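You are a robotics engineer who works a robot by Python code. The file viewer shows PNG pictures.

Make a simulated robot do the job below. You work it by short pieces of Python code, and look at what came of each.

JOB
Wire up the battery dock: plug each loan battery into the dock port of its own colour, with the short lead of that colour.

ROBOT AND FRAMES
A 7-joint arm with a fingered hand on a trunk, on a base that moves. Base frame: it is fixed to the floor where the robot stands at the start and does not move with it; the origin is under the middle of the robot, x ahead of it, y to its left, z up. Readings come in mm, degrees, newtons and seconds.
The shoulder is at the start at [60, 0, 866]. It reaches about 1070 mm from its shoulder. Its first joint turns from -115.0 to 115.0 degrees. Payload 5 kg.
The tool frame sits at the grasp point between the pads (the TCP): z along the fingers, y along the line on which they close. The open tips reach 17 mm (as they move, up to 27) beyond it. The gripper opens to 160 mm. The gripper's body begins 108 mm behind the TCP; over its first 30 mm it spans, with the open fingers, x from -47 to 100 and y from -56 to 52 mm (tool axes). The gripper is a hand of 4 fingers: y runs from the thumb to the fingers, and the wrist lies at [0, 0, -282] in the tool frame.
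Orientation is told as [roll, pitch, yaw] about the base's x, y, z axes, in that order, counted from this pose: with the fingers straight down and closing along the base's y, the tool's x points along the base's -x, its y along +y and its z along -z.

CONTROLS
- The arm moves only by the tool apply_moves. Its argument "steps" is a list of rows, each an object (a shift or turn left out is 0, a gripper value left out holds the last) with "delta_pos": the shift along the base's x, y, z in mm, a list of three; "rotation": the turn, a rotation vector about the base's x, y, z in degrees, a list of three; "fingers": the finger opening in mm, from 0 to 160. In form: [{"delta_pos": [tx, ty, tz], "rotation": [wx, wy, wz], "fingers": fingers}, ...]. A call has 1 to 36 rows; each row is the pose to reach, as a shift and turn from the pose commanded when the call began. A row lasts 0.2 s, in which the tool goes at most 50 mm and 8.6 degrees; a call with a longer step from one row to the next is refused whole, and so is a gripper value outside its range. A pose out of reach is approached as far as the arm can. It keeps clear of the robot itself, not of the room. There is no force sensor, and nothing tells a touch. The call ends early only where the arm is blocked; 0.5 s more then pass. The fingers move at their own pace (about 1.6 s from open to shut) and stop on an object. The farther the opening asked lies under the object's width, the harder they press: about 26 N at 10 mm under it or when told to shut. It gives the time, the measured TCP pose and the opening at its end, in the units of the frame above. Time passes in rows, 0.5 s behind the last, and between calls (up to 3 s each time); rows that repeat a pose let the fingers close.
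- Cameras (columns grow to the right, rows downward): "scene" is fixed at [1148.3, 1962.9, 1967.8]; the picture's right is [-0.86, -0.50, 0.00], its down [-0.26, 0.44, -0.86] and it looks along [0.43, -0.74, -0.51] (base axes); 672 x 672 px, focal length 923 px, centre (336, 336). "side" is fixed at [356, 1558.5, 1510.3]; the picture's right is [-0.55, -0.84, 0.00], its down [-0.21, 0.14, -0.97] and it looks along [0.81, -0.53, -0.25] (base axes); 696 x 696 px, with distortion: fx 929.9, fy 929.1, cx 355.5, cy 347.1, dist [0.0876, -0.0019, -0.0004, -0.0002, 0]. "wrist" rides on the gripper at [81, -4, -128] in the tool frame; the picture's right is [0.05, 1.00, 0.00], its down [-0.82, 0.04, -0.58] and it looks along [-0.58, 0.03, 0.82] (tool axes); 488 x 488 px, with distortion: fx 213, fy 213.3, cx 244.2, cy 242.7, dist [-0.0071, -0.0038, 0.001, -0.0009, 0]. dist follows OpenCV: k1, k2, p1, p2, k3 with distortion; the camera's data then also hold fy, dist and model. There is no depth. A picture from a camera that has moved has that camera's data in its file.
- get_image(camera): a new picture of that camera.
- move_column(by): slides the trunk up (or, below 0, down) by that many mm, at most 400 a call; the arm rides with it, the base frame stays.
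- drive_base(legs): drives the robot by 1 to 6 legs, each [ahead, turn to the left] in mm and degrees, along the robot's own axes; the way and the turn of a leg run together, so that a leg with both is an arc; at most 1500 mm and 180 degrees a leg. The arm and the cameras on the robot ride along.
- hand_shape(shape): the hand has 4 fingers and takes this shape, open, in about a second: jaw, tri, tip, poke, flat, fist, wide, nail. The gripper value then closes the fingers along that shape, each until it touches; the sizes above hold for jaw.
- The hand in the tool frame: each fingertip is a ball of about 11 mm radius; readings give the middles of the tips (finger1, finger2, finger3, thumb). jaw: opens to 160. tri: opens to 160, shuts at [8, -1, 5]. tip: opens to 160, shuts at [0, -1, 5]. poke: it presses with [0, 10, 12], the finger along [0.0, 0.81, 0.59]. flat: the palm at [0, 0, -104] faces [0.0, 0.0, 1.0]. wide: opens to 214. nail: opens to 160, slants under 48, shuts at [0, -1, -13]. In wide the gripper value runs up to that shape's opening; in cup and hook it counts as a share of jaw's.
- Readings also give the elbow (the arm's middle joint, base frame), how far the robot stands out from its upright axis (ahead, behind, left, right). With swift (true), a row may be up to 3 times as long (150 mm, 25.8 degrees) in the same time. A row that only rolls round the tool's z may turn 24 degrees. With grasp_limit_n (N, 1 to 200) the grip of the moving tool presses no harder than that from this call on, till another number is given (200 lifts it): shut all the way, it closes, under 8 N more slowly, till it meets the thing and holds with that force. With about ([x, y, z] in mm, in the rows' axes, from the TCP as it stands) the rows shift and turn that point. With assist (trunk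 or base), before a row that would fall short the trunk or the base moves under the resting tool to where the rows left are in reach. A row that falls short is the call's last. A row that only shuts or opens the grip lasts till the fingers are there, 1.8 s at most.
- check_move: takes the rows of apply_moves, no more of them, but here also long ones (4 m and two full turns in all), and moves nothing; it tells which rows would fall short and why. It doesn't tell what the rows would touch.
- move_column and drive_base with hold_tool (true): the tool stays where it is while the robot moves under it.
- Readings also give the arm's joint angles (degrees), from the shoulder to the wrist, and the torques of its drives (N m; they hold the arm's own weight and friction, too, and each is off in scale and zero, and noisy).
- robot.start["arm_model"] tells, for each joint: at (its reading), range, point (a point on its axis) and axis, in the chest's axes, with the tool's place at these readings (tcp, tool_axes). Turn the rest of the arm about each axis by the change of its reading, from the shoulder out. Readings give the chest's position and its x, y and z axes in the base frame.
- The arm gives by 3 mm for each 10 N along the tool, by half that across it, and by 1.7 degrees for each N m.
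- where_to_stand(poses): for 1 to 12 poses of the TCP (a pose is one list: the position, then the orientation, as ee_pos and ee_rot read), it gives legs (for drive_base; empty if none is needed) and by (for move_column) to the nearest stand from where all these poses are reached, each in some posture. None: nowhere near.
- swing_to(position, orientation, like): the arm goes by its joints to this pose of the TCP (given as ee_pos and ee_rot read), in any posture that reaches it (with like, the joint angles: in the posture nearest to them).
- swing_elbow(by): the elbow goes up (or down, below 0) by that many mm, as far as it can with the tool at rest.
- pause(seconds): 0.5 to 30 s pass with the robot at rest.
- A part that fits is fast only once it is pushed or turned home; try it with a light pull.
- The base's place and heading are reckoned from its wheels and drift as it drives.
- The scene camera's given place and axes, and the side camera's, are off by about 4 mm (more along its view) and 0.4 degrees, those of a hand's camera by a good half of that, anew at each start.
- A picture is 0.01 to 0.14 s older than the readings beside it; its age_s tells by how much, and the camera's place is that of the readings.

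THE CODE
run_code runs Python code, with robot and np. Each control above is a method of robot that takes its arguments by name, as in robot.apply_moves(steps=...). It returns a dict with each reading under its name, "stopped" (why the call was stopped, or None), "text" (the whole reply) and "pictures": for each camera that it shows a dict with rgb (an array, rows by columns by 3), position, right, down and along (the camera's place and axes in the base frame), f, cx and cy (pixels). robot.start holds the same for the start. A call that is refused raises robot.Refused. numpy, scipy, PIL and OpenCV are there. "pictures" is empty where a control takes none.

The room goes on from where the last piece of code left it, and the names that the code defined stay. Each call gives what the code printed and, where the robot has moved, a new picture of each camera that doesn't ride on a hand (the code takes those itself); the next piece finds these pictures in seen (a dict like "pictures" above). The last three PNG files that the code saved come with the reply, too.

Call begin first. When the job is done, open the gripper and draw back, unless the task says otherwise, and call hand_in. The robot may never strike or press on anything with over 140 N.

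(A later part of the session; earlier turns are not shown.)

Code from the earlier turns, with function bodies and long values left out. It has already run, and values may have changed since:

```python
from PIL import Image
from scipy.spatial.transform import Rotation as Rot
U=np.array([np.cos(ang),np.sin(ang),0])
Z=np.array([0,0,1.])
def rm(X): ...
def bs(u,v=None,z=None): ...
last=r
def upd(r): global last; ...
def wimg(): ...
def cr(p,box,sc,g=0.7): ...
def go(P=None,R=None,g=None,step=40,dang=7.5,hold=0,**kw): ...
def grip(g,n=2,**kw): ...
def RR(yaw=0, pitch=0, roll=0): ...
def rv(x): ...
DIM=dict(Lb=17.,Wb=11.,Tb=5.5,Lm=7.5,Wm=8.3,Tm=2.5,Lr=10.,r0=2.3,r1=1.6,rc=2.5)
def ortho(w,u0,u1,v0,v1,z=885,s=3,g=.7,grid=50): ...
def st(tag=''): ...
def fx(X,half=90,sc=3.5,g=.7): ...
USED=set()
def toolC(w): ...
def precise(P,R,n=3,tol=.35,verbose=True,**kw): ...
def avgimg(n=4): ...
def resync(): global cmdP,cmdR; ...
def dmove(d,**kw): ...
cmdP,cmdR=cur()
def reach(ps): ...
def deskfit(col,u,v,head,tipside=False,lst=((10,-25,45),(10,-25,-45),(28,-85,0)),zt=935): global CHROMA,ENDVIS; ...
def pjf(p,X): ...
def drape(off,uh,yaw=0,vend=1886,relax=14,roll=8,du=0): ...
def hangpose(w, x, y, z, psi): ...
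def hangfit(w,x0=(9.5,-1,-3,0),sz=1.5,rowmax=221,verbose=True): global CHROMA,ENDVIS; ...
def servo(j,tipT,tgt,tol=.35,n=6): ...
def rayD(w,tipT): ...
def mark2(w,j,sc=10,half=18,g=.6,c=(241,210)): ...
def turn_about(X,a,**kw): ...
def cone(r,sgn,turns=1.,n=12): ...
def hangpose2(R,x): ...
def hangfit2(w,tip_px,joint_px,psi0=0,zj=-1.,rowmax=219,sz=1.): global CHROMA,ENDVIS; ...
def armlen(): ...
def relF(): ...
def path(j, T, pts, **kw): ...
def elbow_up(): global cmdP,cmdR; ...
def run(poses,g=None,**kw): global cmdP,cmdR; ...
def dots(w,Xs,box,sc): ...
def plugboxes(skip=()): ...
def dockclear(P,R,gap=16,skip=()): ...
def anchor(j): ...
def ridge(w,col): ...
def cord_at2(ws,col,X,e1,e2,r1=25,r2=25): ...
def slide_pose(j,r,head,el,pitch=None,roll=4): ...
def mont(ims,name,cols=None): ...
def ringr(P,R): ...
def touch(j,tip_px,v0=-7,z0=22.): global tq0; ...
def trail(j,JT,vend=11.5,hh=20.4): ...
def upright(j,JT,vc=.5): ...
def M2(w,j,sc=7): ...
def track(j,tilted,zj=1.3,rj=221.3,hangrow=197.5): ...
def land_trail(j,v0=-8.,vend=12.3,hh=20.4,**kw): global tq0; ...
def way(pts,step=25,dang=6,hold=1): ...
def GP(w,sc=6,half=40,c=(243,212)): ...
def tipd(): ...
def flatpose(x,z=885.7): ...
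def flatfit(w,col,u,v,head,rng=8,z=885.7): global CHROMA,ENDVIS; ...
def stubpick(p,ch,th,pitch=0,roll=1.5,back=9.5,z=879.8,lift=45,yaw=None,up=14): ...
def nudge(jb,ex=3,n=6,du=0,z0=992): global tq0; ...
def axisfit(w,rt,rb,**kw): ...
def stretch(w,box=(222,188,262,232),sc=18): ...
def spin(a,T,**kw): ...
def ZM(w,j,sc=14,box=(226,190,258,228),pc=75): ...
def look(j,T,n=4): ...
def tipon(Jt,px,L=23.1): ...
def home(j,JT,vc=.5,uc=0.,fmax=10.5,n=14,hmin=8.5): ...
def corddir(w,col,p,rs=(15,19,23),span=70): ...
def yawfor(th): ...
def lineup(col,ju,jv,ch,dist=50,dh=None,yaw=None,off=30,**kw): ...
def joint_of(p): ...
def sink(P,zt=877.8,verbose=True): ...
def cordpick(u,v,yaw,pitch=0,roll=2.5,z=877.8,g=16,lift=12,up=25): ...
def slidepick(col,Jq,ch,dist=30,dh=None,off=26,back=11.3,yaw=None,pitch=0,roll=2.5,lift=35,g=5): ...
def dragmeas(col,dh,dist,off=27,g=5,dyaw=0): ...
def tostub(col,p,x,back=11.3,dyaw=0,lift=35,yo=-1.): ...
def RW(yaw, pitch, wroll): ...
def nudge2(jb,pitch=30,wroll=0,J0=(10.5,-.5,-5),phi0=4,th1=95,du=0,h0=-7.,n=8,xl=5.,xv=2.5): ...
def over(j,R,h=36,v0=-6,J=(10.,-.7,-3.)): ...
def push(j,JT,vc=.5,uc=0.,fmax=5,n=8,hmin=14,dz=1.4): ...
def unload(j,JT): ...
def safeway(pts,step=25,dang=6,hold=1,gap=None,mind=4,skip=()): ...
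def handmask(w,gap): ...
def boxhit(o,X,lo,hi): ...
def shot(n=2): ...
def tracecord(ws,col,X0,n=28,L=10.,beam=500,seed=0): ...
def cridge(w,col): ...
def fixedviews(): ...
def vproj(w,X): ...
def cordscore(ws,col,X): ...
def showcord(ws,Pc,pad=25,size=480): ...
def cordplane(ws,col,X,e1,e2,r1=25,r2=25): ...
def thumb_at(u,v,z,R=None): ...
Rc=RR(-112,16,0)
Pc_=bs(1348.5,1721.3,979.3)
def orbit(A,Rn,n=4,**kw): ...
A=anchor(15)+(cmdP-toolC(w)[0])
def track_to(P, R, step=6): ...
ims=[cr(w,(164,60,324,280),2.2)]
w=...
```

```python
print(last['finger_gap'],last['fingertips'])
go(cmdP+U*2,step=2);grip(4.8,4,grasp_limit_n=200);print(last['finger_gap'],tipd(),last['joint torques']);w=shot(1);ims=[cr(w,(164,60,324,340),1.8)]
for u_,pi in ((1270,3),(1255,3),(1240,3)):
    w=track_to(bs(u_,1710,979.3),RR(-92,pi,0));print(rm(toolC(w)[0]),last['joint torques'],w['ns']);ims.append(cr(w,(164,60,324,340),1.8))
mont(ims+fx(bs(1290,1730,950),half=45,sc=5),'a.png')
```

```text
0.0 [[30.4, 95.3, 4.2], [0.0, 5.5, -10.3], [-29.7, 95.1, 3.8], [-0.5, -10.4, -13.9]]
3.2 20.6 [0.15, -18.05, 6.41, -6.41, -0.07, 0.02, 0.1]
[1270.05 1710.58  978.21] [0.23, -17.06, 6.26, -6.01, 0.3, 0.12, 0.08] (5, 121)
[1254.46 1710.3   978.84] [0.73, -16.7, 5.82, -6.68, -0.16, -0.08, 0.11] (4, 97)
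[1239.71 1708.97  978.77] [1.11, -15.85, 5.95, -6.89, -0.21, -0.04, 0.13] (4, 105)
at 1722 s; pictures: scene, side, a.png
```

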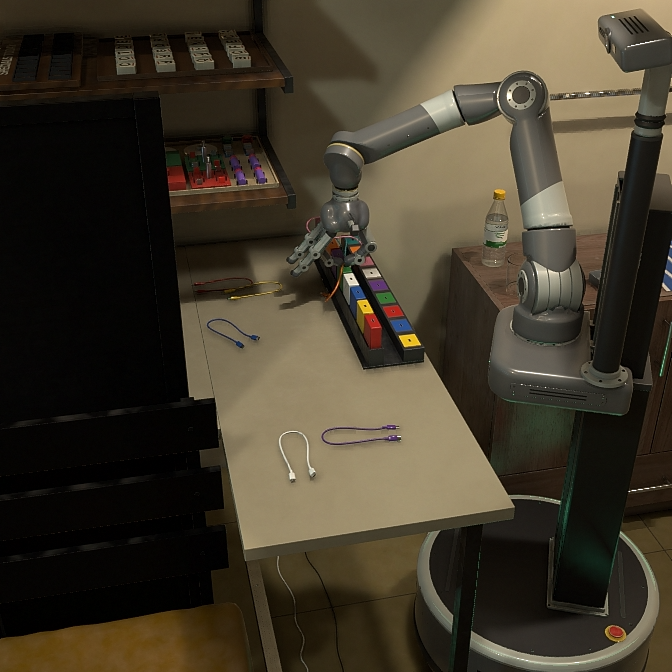

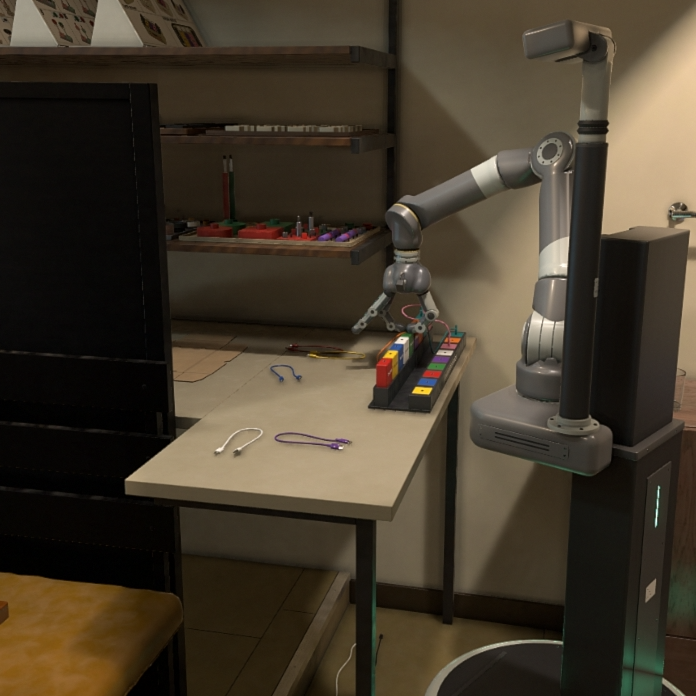

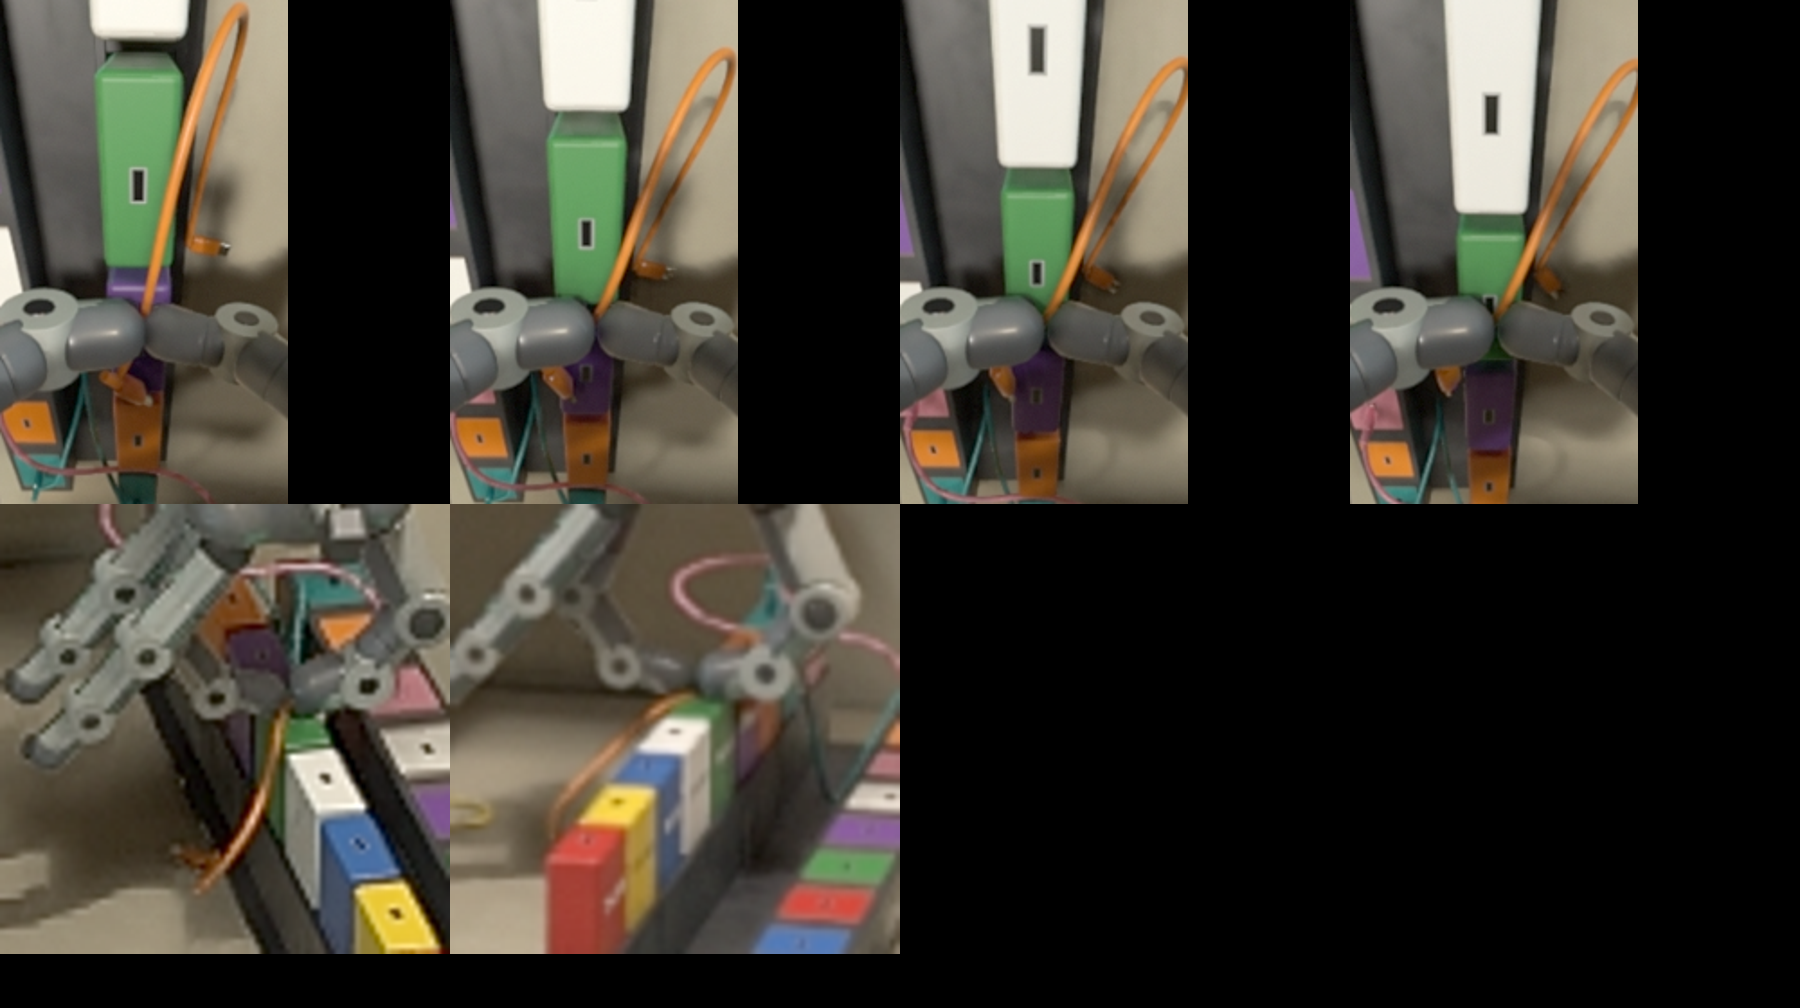

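```python
USED.discard(15)
grip(0,4,grasp_limit_n=5);print(tipd());resync()
safeway([(bs(1235,1712,1030),RR(-92,3,0)),(bs(1130,1760,1060),RR(-100,0,0)),(bs(1000,1830,1060),RR(-140,0,0)),(bs(930,1830,1050),RR(-180,0,2))],step=20,dang=5,hold=2)
w0=wimg()
safeway([(bs(930,1825,990),RR(-180,0,2)),(bs(965,1820,930),RR(-180,0,2)),(bs(990,1820,895),RR(-180,0,2)),(bs(992,1835,881),RR(-180,0,2))],step=10)
w1=wimg();grip(16,4,grasp_limit_n=200);go(cmdP+Z*50,step=10)
safeway([(bs(975,1870,1000),RR(-90,0,0)),(bs(975,1910,1000),RR(0,0,0))]);w=avgimg(2)
mont([w0['rgb'],w1['rgb'],ortho(w,880,1080,1760,1990,z=885,s=4,grid=20)],'a.png')
```

```text
19.200000000000003
min dock ('bats', 12.8, [0, -19, -2]) [1238.33 1710.04  995.75] furn ('shelf1', 27.8, [-30, 57, -72]) [1182.5 1736.  1045. ]
min dock ('holder', 52.0, [-30, 100, 4]) [ 970. 1820.  923.] furn ('shelf1', 181.1, [30, 124, -14]) [ 930.   1829.29 1041.43]
min dock ('bats', 76.6, [0, -62, -47]) [ 982.44 1854.69  969.81] furn ('panel', 125.1, [-30, 124, -14]) [ 975. 1895. 1000.]
at 1745 s; pictures: scene, side, a.png
```

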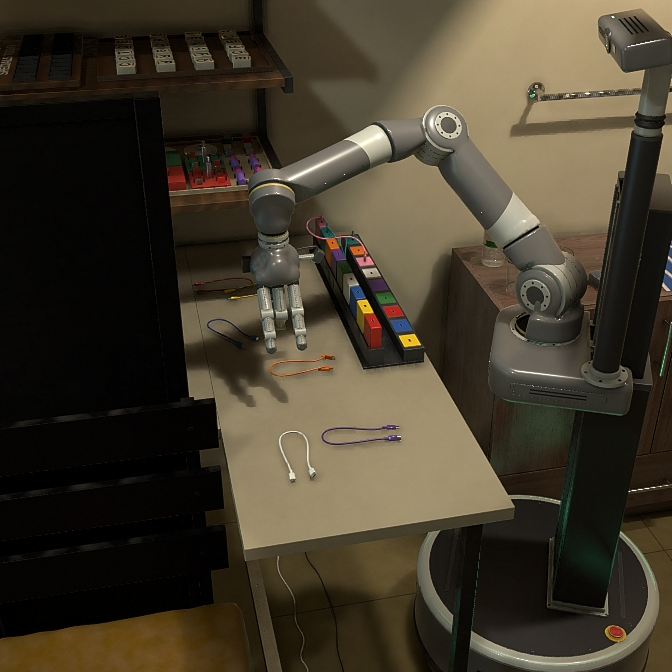

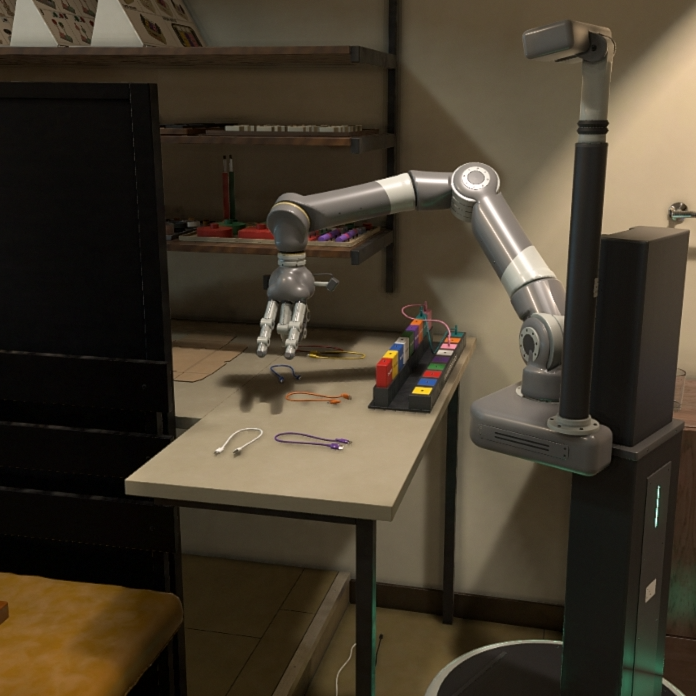

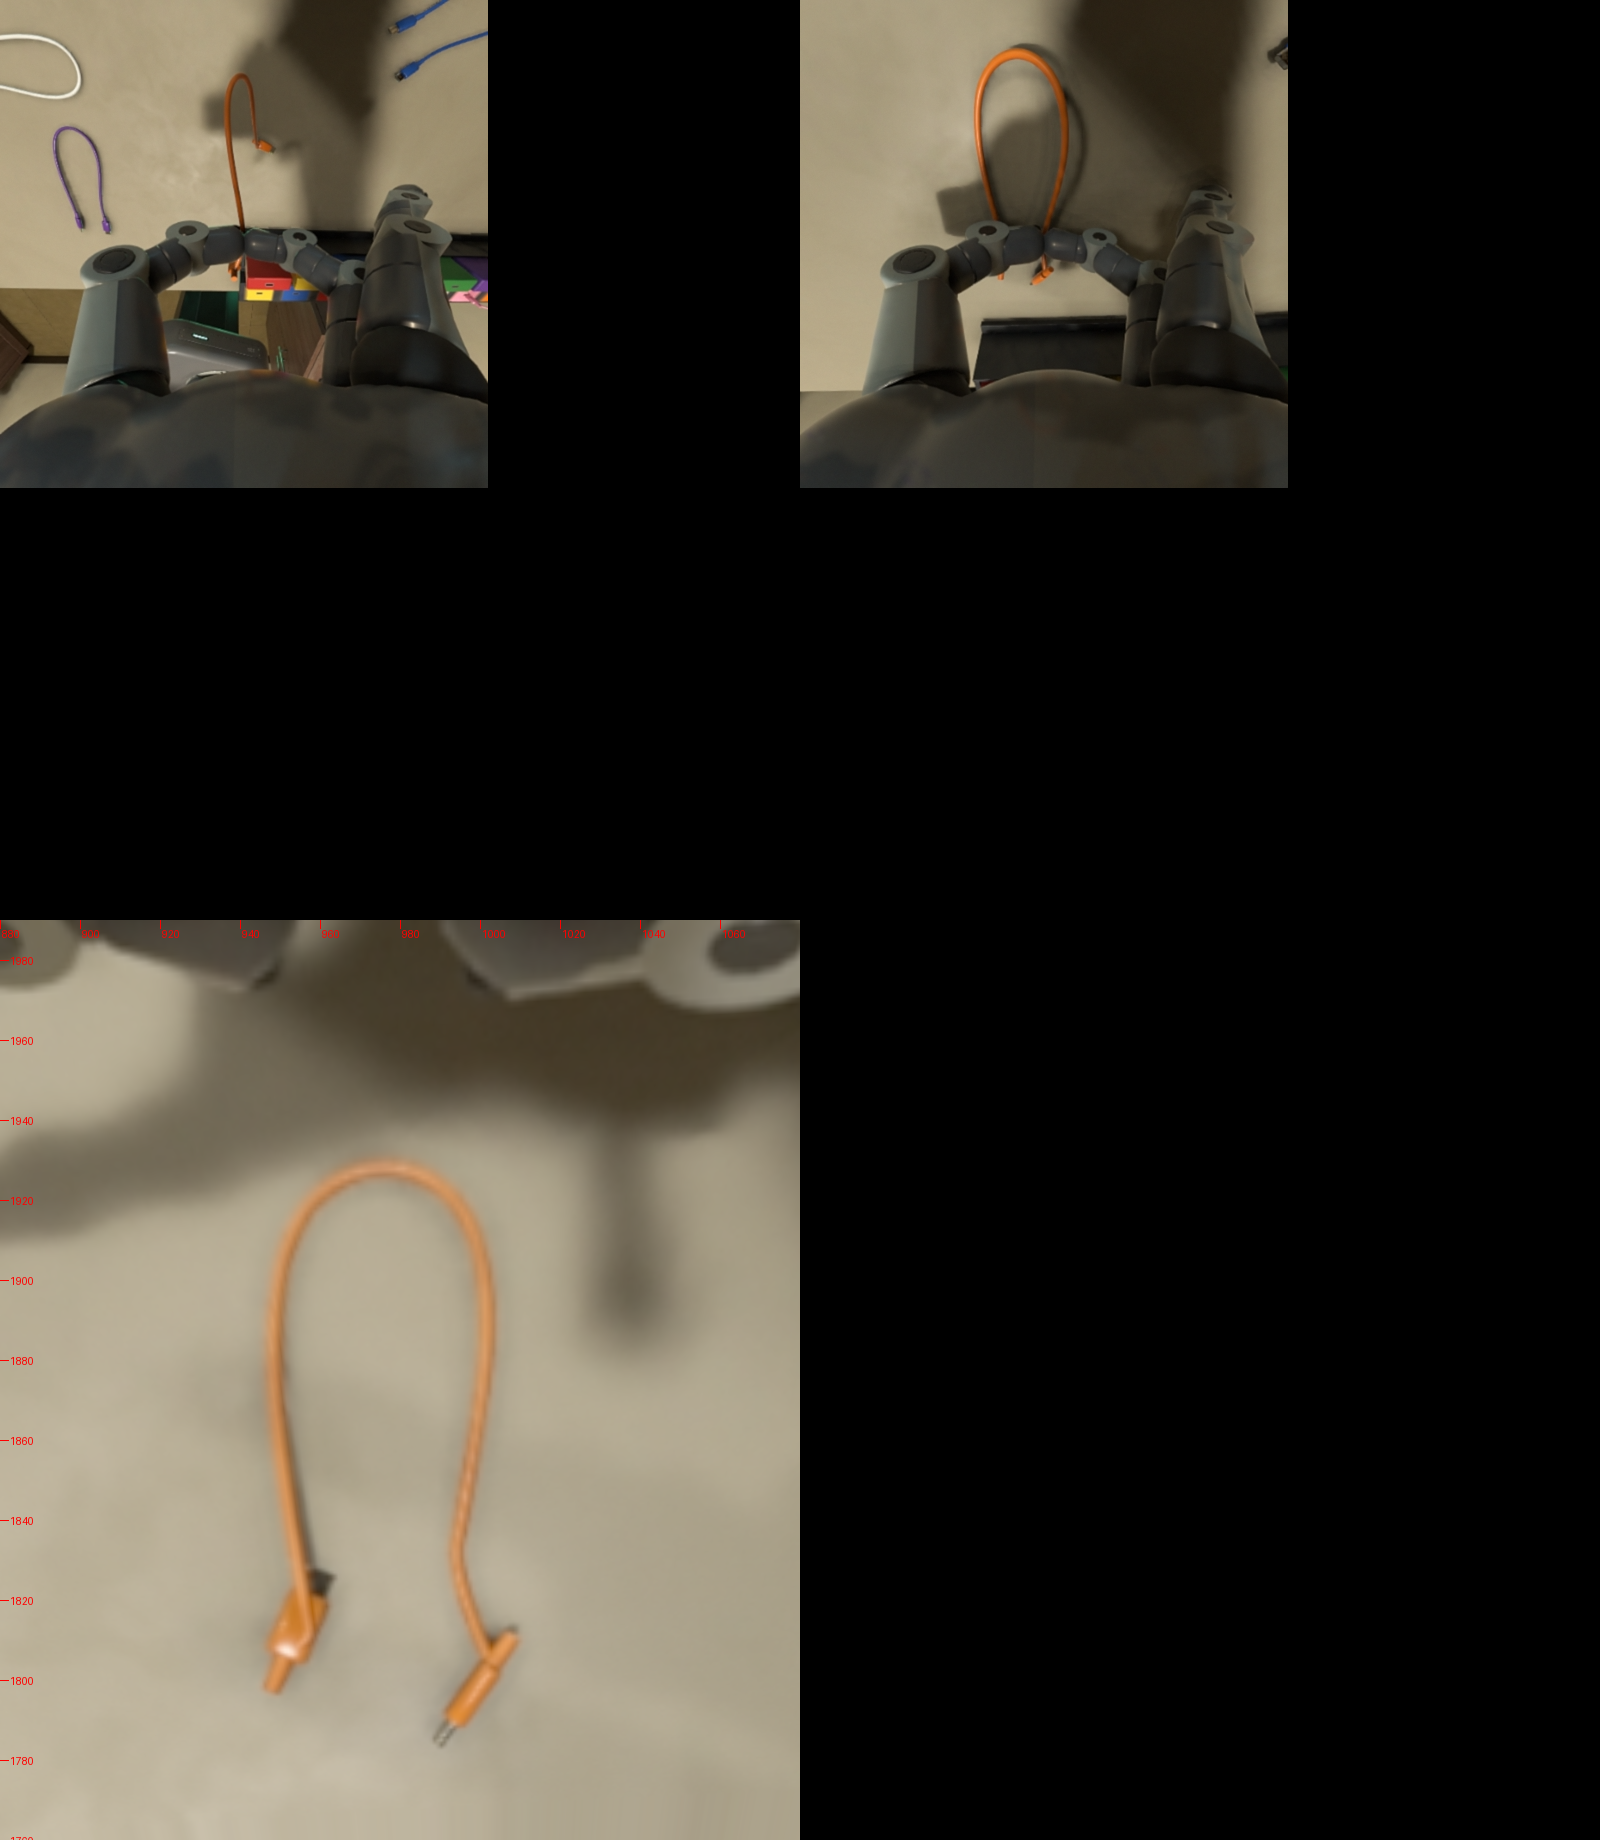

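```python
w=wimg();s=robot.get_image(camera='scene')['pictures']['scene'];sd_=robot.get_image(camera='side')['pictures']['side']
Image.fromarray(cr(w['rgb'] if False else w,(0,0,488,488),2)).save('w.png')
Image.fromarray(s['rgb']).resize((1344,1344),Image.BICUBIC).save('s.png')
Image.fromarray(sd_['rgb']).resize((1392,1392),Image.BICUBIC).save('sd.png')
```

```text
at 1745 s; pictures: w.png, s.png, sd.png
```

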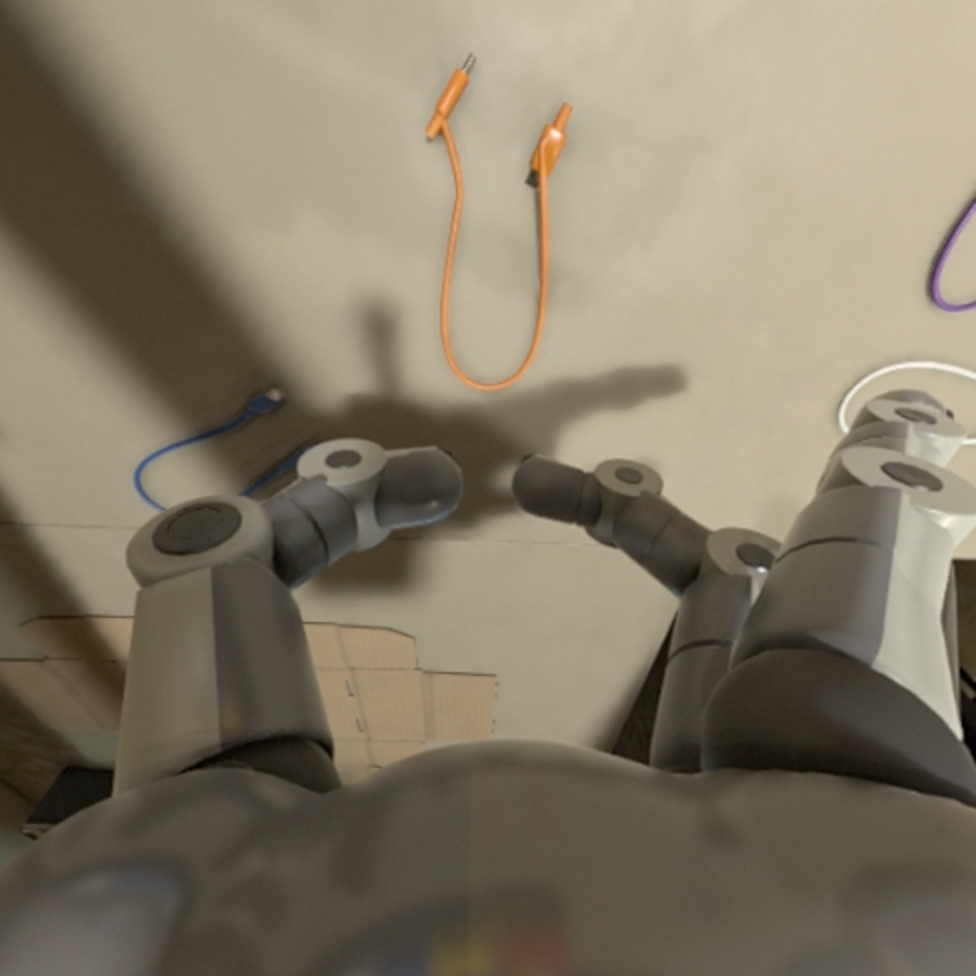

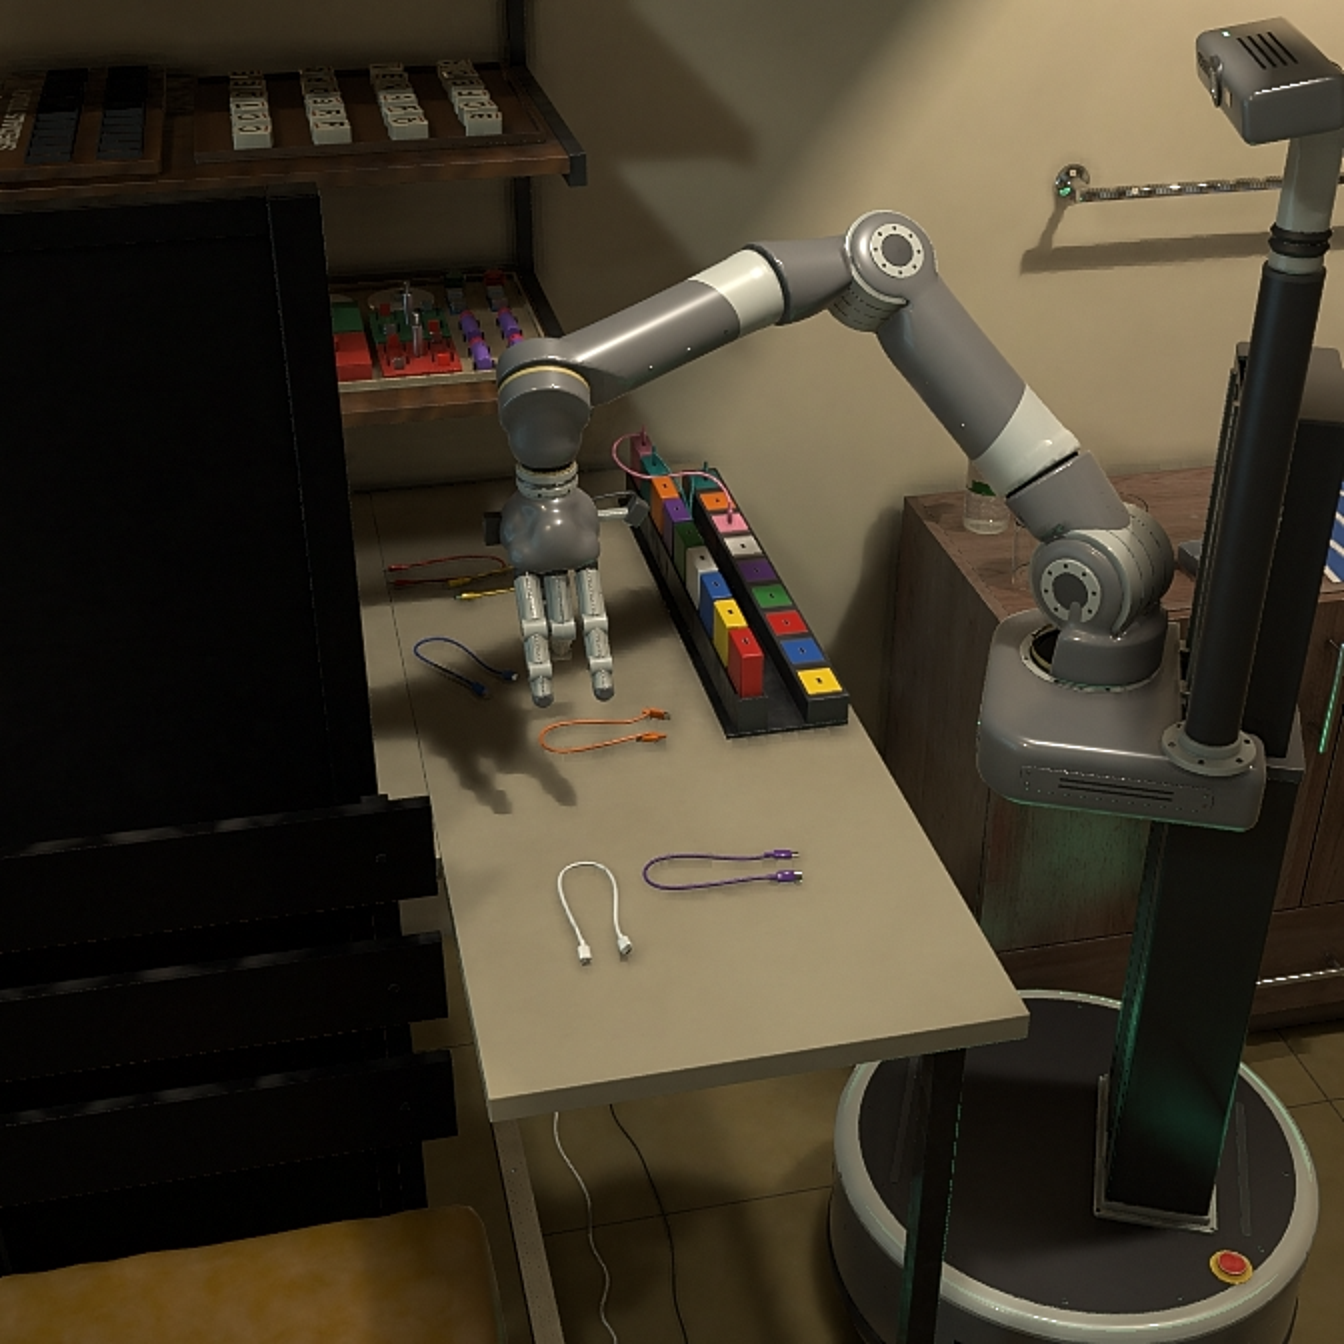

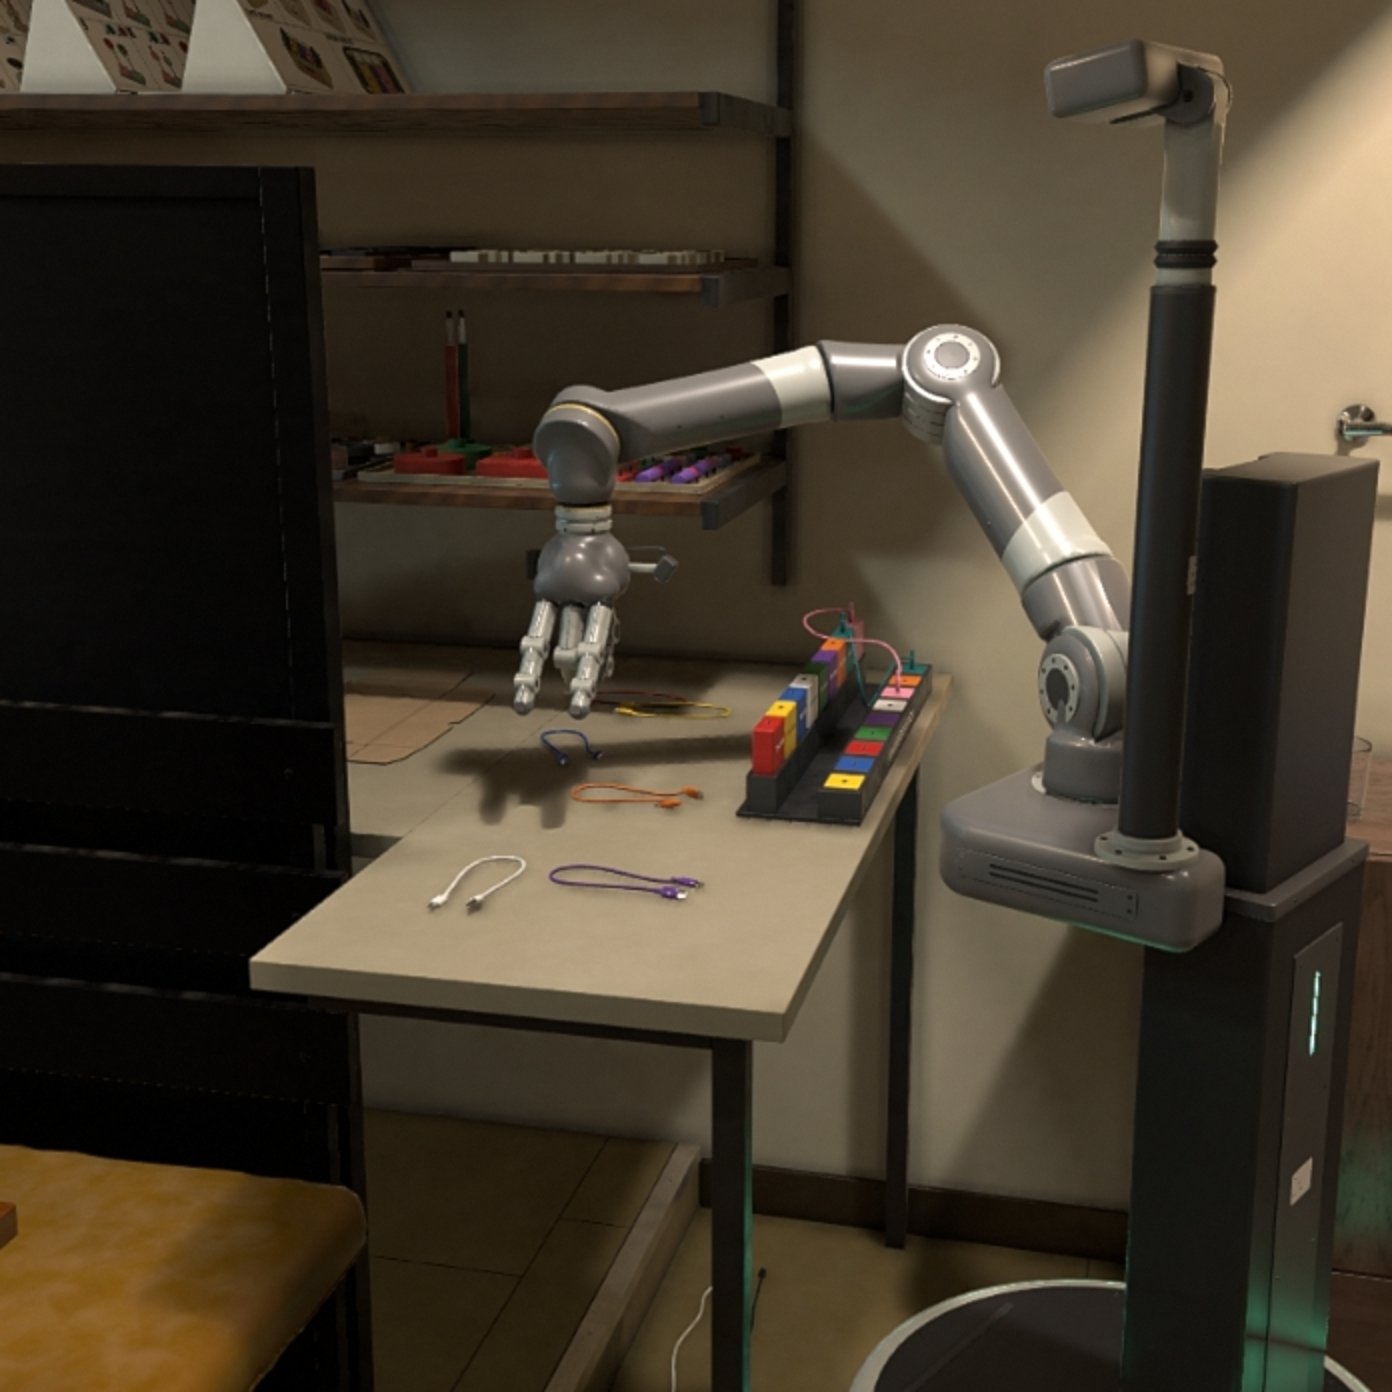

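```python
print(DIM)
ims=[]
for g_ in (30,48,60,80,100,130,160):
    grip(g_,3);print(g_,last['finger_gap'],last['fingertips']);ims.append(cr(wimg(),(0,130,488,330),1.3))
mont(ims,'a.png',3);grip(30,8)
```

```text
{'Lb': 15.4, 'Wb': 10.3, 'Tb': 6.0, 'Lm': 7.7, 'Wm': 8.2, 'Tm': 2.5, 'Lr': 9.8, 'r0': 2.9, 'r1': 2.2, 'rc': 2.6}
30 28.1 [[29.9, 124.2, -13.8], [0.0, 24.7, -11.3], [-30.3, 124.2, -14.4], [-1.1, -28.0, -14.3]]
48 49.2 [[29.9, 124.2, -13.8], [0.2, 33.7, -11.5], [-30.3, 124.2, -14.4], [0.0, -36.2, -13.9]]
60 59.8 [[29.9, 124.2, -13.8], [0.4, 40.0, -2.6], [-30.3, 124.2, -14.4], [-0.2, -43.4, -5.4]]
80 79.6 [[29.9, 124.2, -13.8], [0.0, 50.9, 6.5], [-30.3, 124.2, -14.4], [0.0, -53.2, 4.3]]
100 96.7 [[29.9, 124.2, -13.8], [-0.1, 60.9, 5.6], [-30.3, 124.2, -14.4], [-0.8, -62.3, 3.5]]
130 129.4 [[29.9, 124.2, -13.8], [-0.3, 75.0, 5.9], [-30.3, 124.2, -14.4], [-0.2, -77.6, 4.0]]
160 159.1 [[29.9, 124.2, -13.8], [-0.2, 90.6, 6.3], [-30.3, 124.2, -14.4], [-0.1, -93.0, 3.7]]
at 1758 s; pictures: scene, side, a.png
```

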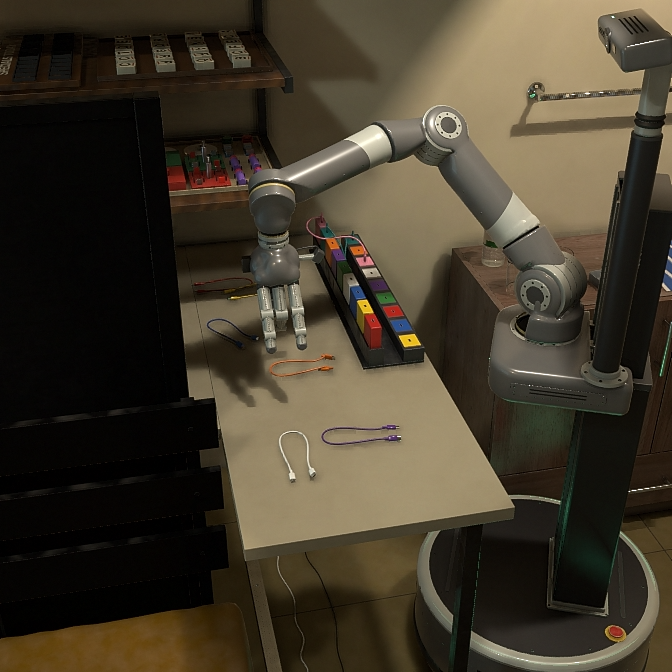

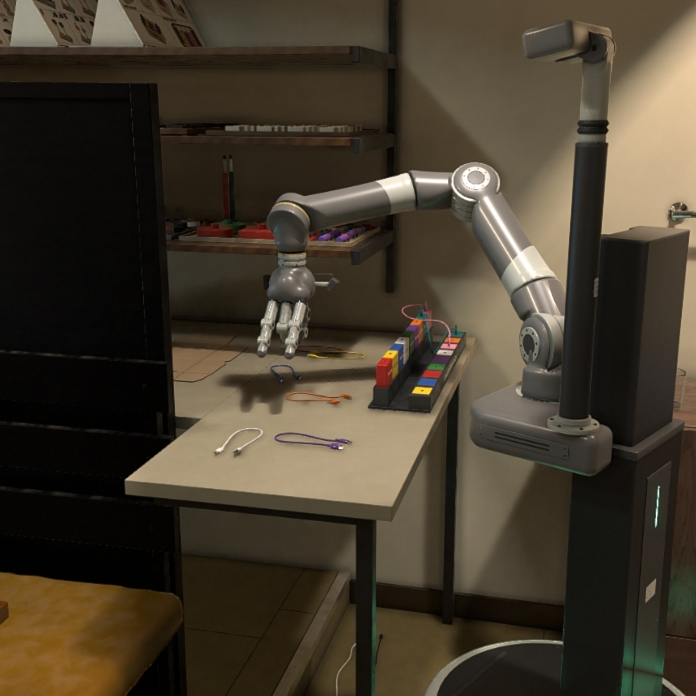

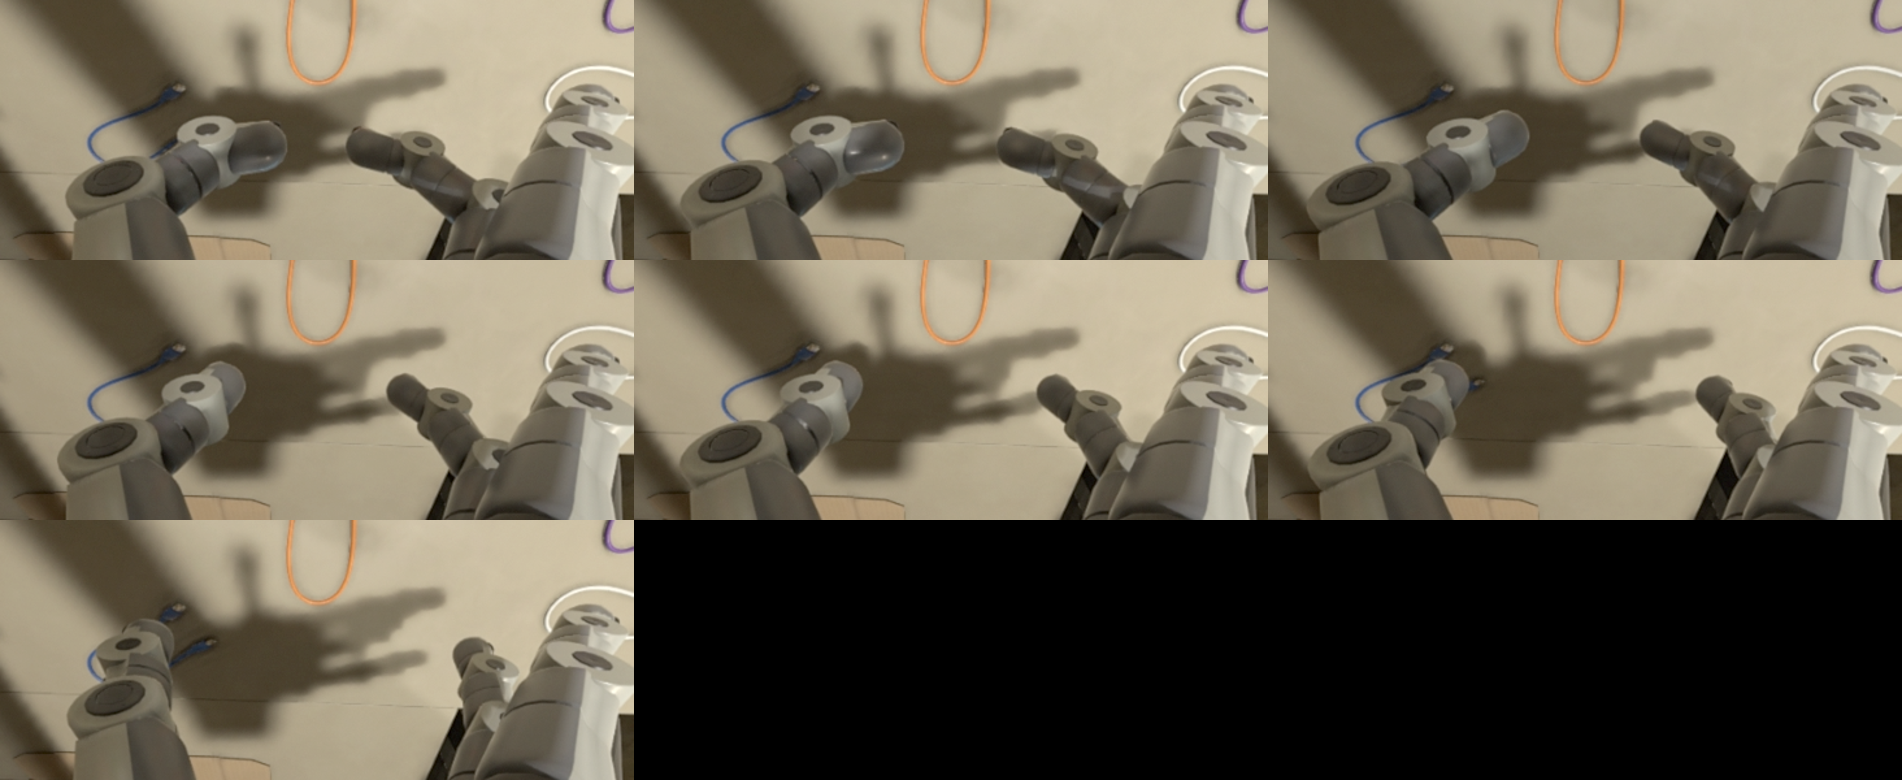

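```python
upd(robot.hand_shape(shape='tip'));grip(1,8,grasp_limit_n=5);print(last['finger_gap'],last['fingertips'])
w=wimg();Image.fromarray(ortho(w,860,1100,1760,1960,z=884.3,s=4)).save('o.png')
R=RR(0,0,-1);go(bs(977,1886,915),R,hold=1);w=wimg();Image.fromarray(cr(w,(94,40,394,300),3)).save('w.png');st()
```

```text
0.0 [[29.6, 123.3, -14.7], [0.0, 7.4, 7.0], [-30.3, 124.2, -14.4], [-0.3, -12.8, 4.9]]
 err [-0.43  0.21 -0.1 ] rot [0.3 0.1 0.1] gap 0.0 tips [[-0.3, 7.9, 5.5], [0.4, -12.6, 4.0]] idle 1.2 0.9 tq [0.5, -21.18, 8.78, -5.28, -0.07, 0.15, 0.11]
at 1768 s; pictures: scene, side, o.png, w.png
```

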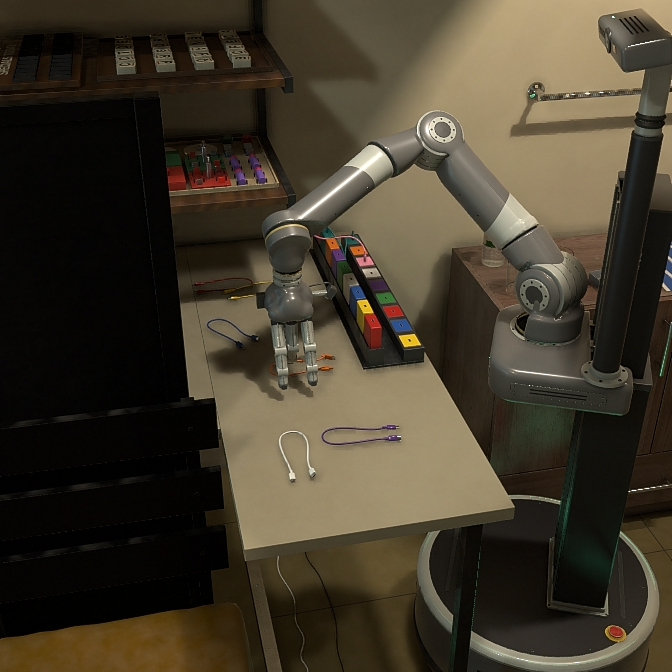

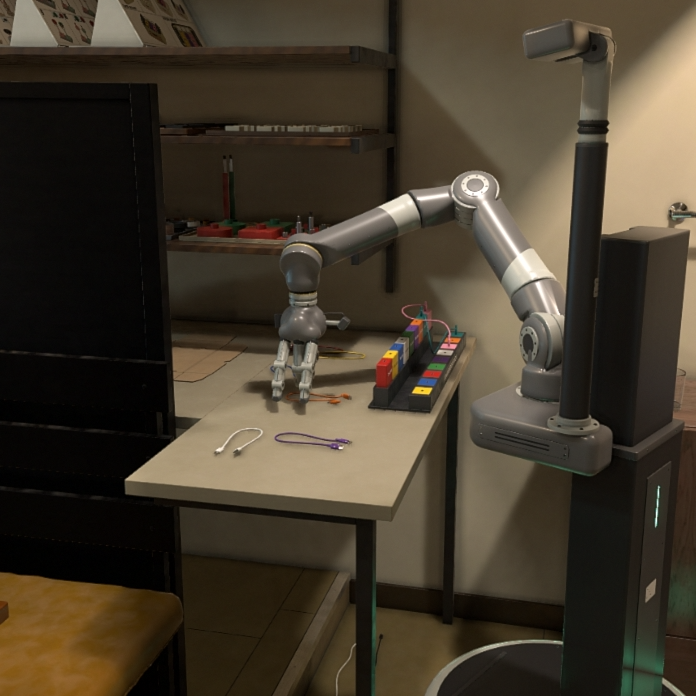

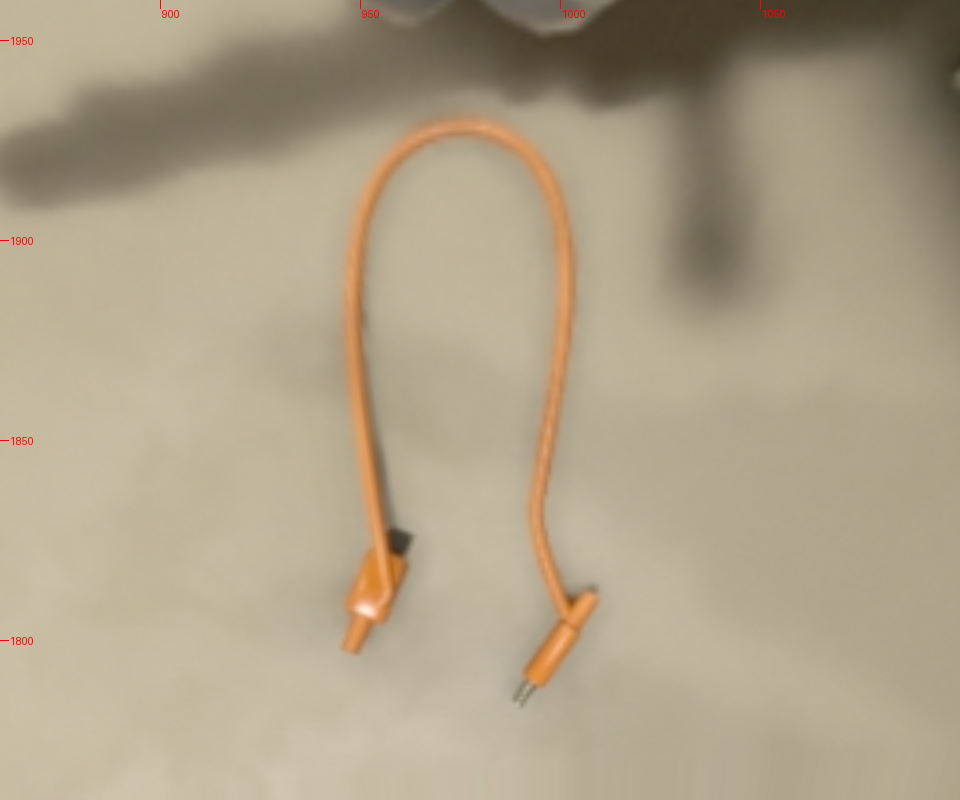

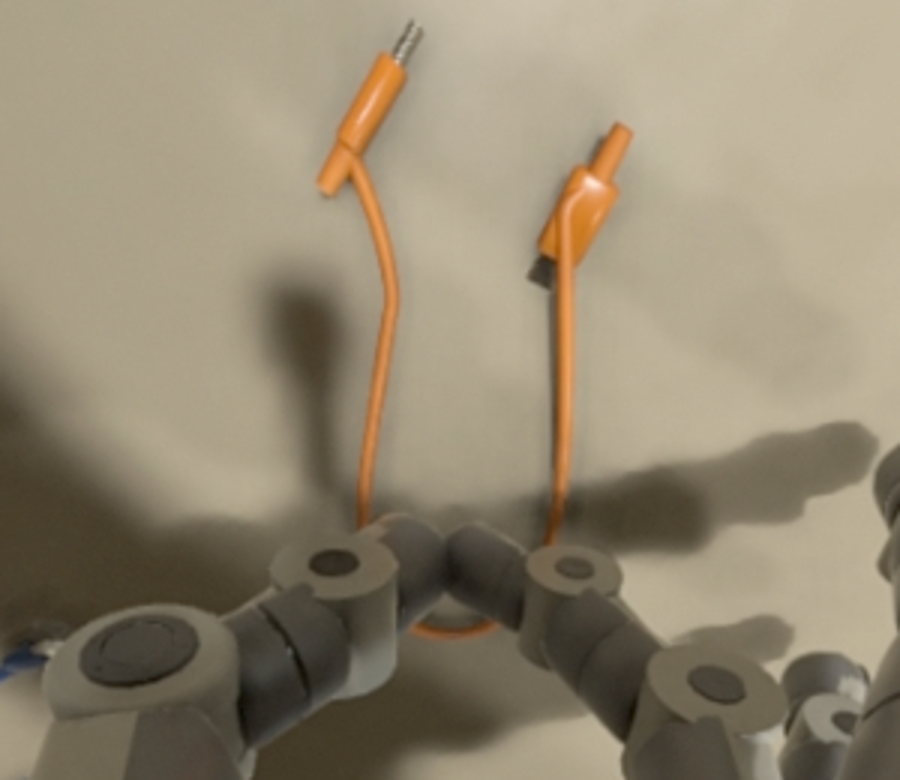

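```python
grip(6,3,grasp_limit_n=200);print(last['fingertips'])
go(bs(973,1890,908),step=4,hold=1);go(bs(973,1890,899.8),step=3,hold=2);st();ims=[cr(wimg(),(54,20,434,300),1.7)]
for g_ in (20,35,50,65,80):
    grip(g_,3);st(g_);ims.append(cr(wimg(),(54,20,434,300),1.7))
mont(ims,'a.png',3)
```

```text
[[30.3, 122.8, -12.5], [0.0, 12.9, 5.6], [-29.6, 122.5, -13.6], [-0.1, -15.5, 4.1]]
 err [1.15 0.36 0.4 ] rot [ 0.3  0.2 -0.1] gap 6.3 tips [[0.0, 12.9, 5.6], [-0.1, -15.5, 4.1]] idle -13.3 -13.6 tq [0.53, -22.26, 8.97, -5.31, -0.04, 0.06, 0.09]
20 err [1.15 0.36 0.5 ] rot [ 0.3  0.2 -0.1] gap 19.5 tips [[0.2, 20.3, 5.9], [-0.1, -21.9, 4.0]] idle -13.1 -13.6 tq [0.49, -21.61, 9.12, -5.36, -0.12, 0.07, 0.13]
35 err [1.15 0.36 0.5 ] rot [ 0.3  0.2 -0.1] gap 34.9 tips [[-0.3, 28.5, 6.3], [-0.2, -29.2, 2.9]] idle -13.1 -13.6 tq [0.68, -21.76, 9.05, -4.9, -0.16, 0.1, 0.12]
50 err [1.15 0.36 0.5 ] rot [ 0.3  0.2 -0.1] gap 49.9 tips [[0.5, 35.2, 5.3], [-0.8, -36.7, 3.9]] idle -13.1 -13.6 tq [0.46, -21.84, 9.22, -4.76, -0.14, 0.07, 0.1]
65 err [1.09 0.29 0.4 ] rot [ 0.3  0.2 -0.1] gap 66.7 tips [[-0.3, 43.6, 5.9], [0.3, -46.5, 4.8]] idle -13.1 -13.6 tq [0.57, -21.85, 9.1, -5.03, -0.14, 0.04, 0.08]
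80 err [1.15 0.36 0.5 ] rot [ 0.3  0.2 -0.1] gap 78.9 tips [[0.0, 50.1, 6.3], [-0.3, -52.2, 4.3]] idle -13.1 -13.6 tq [0.55, -21.75, 9.43, -5.14, -0.13, 0.06, 0.13]
at 1778 s; pictures: scene, side, a.png
```

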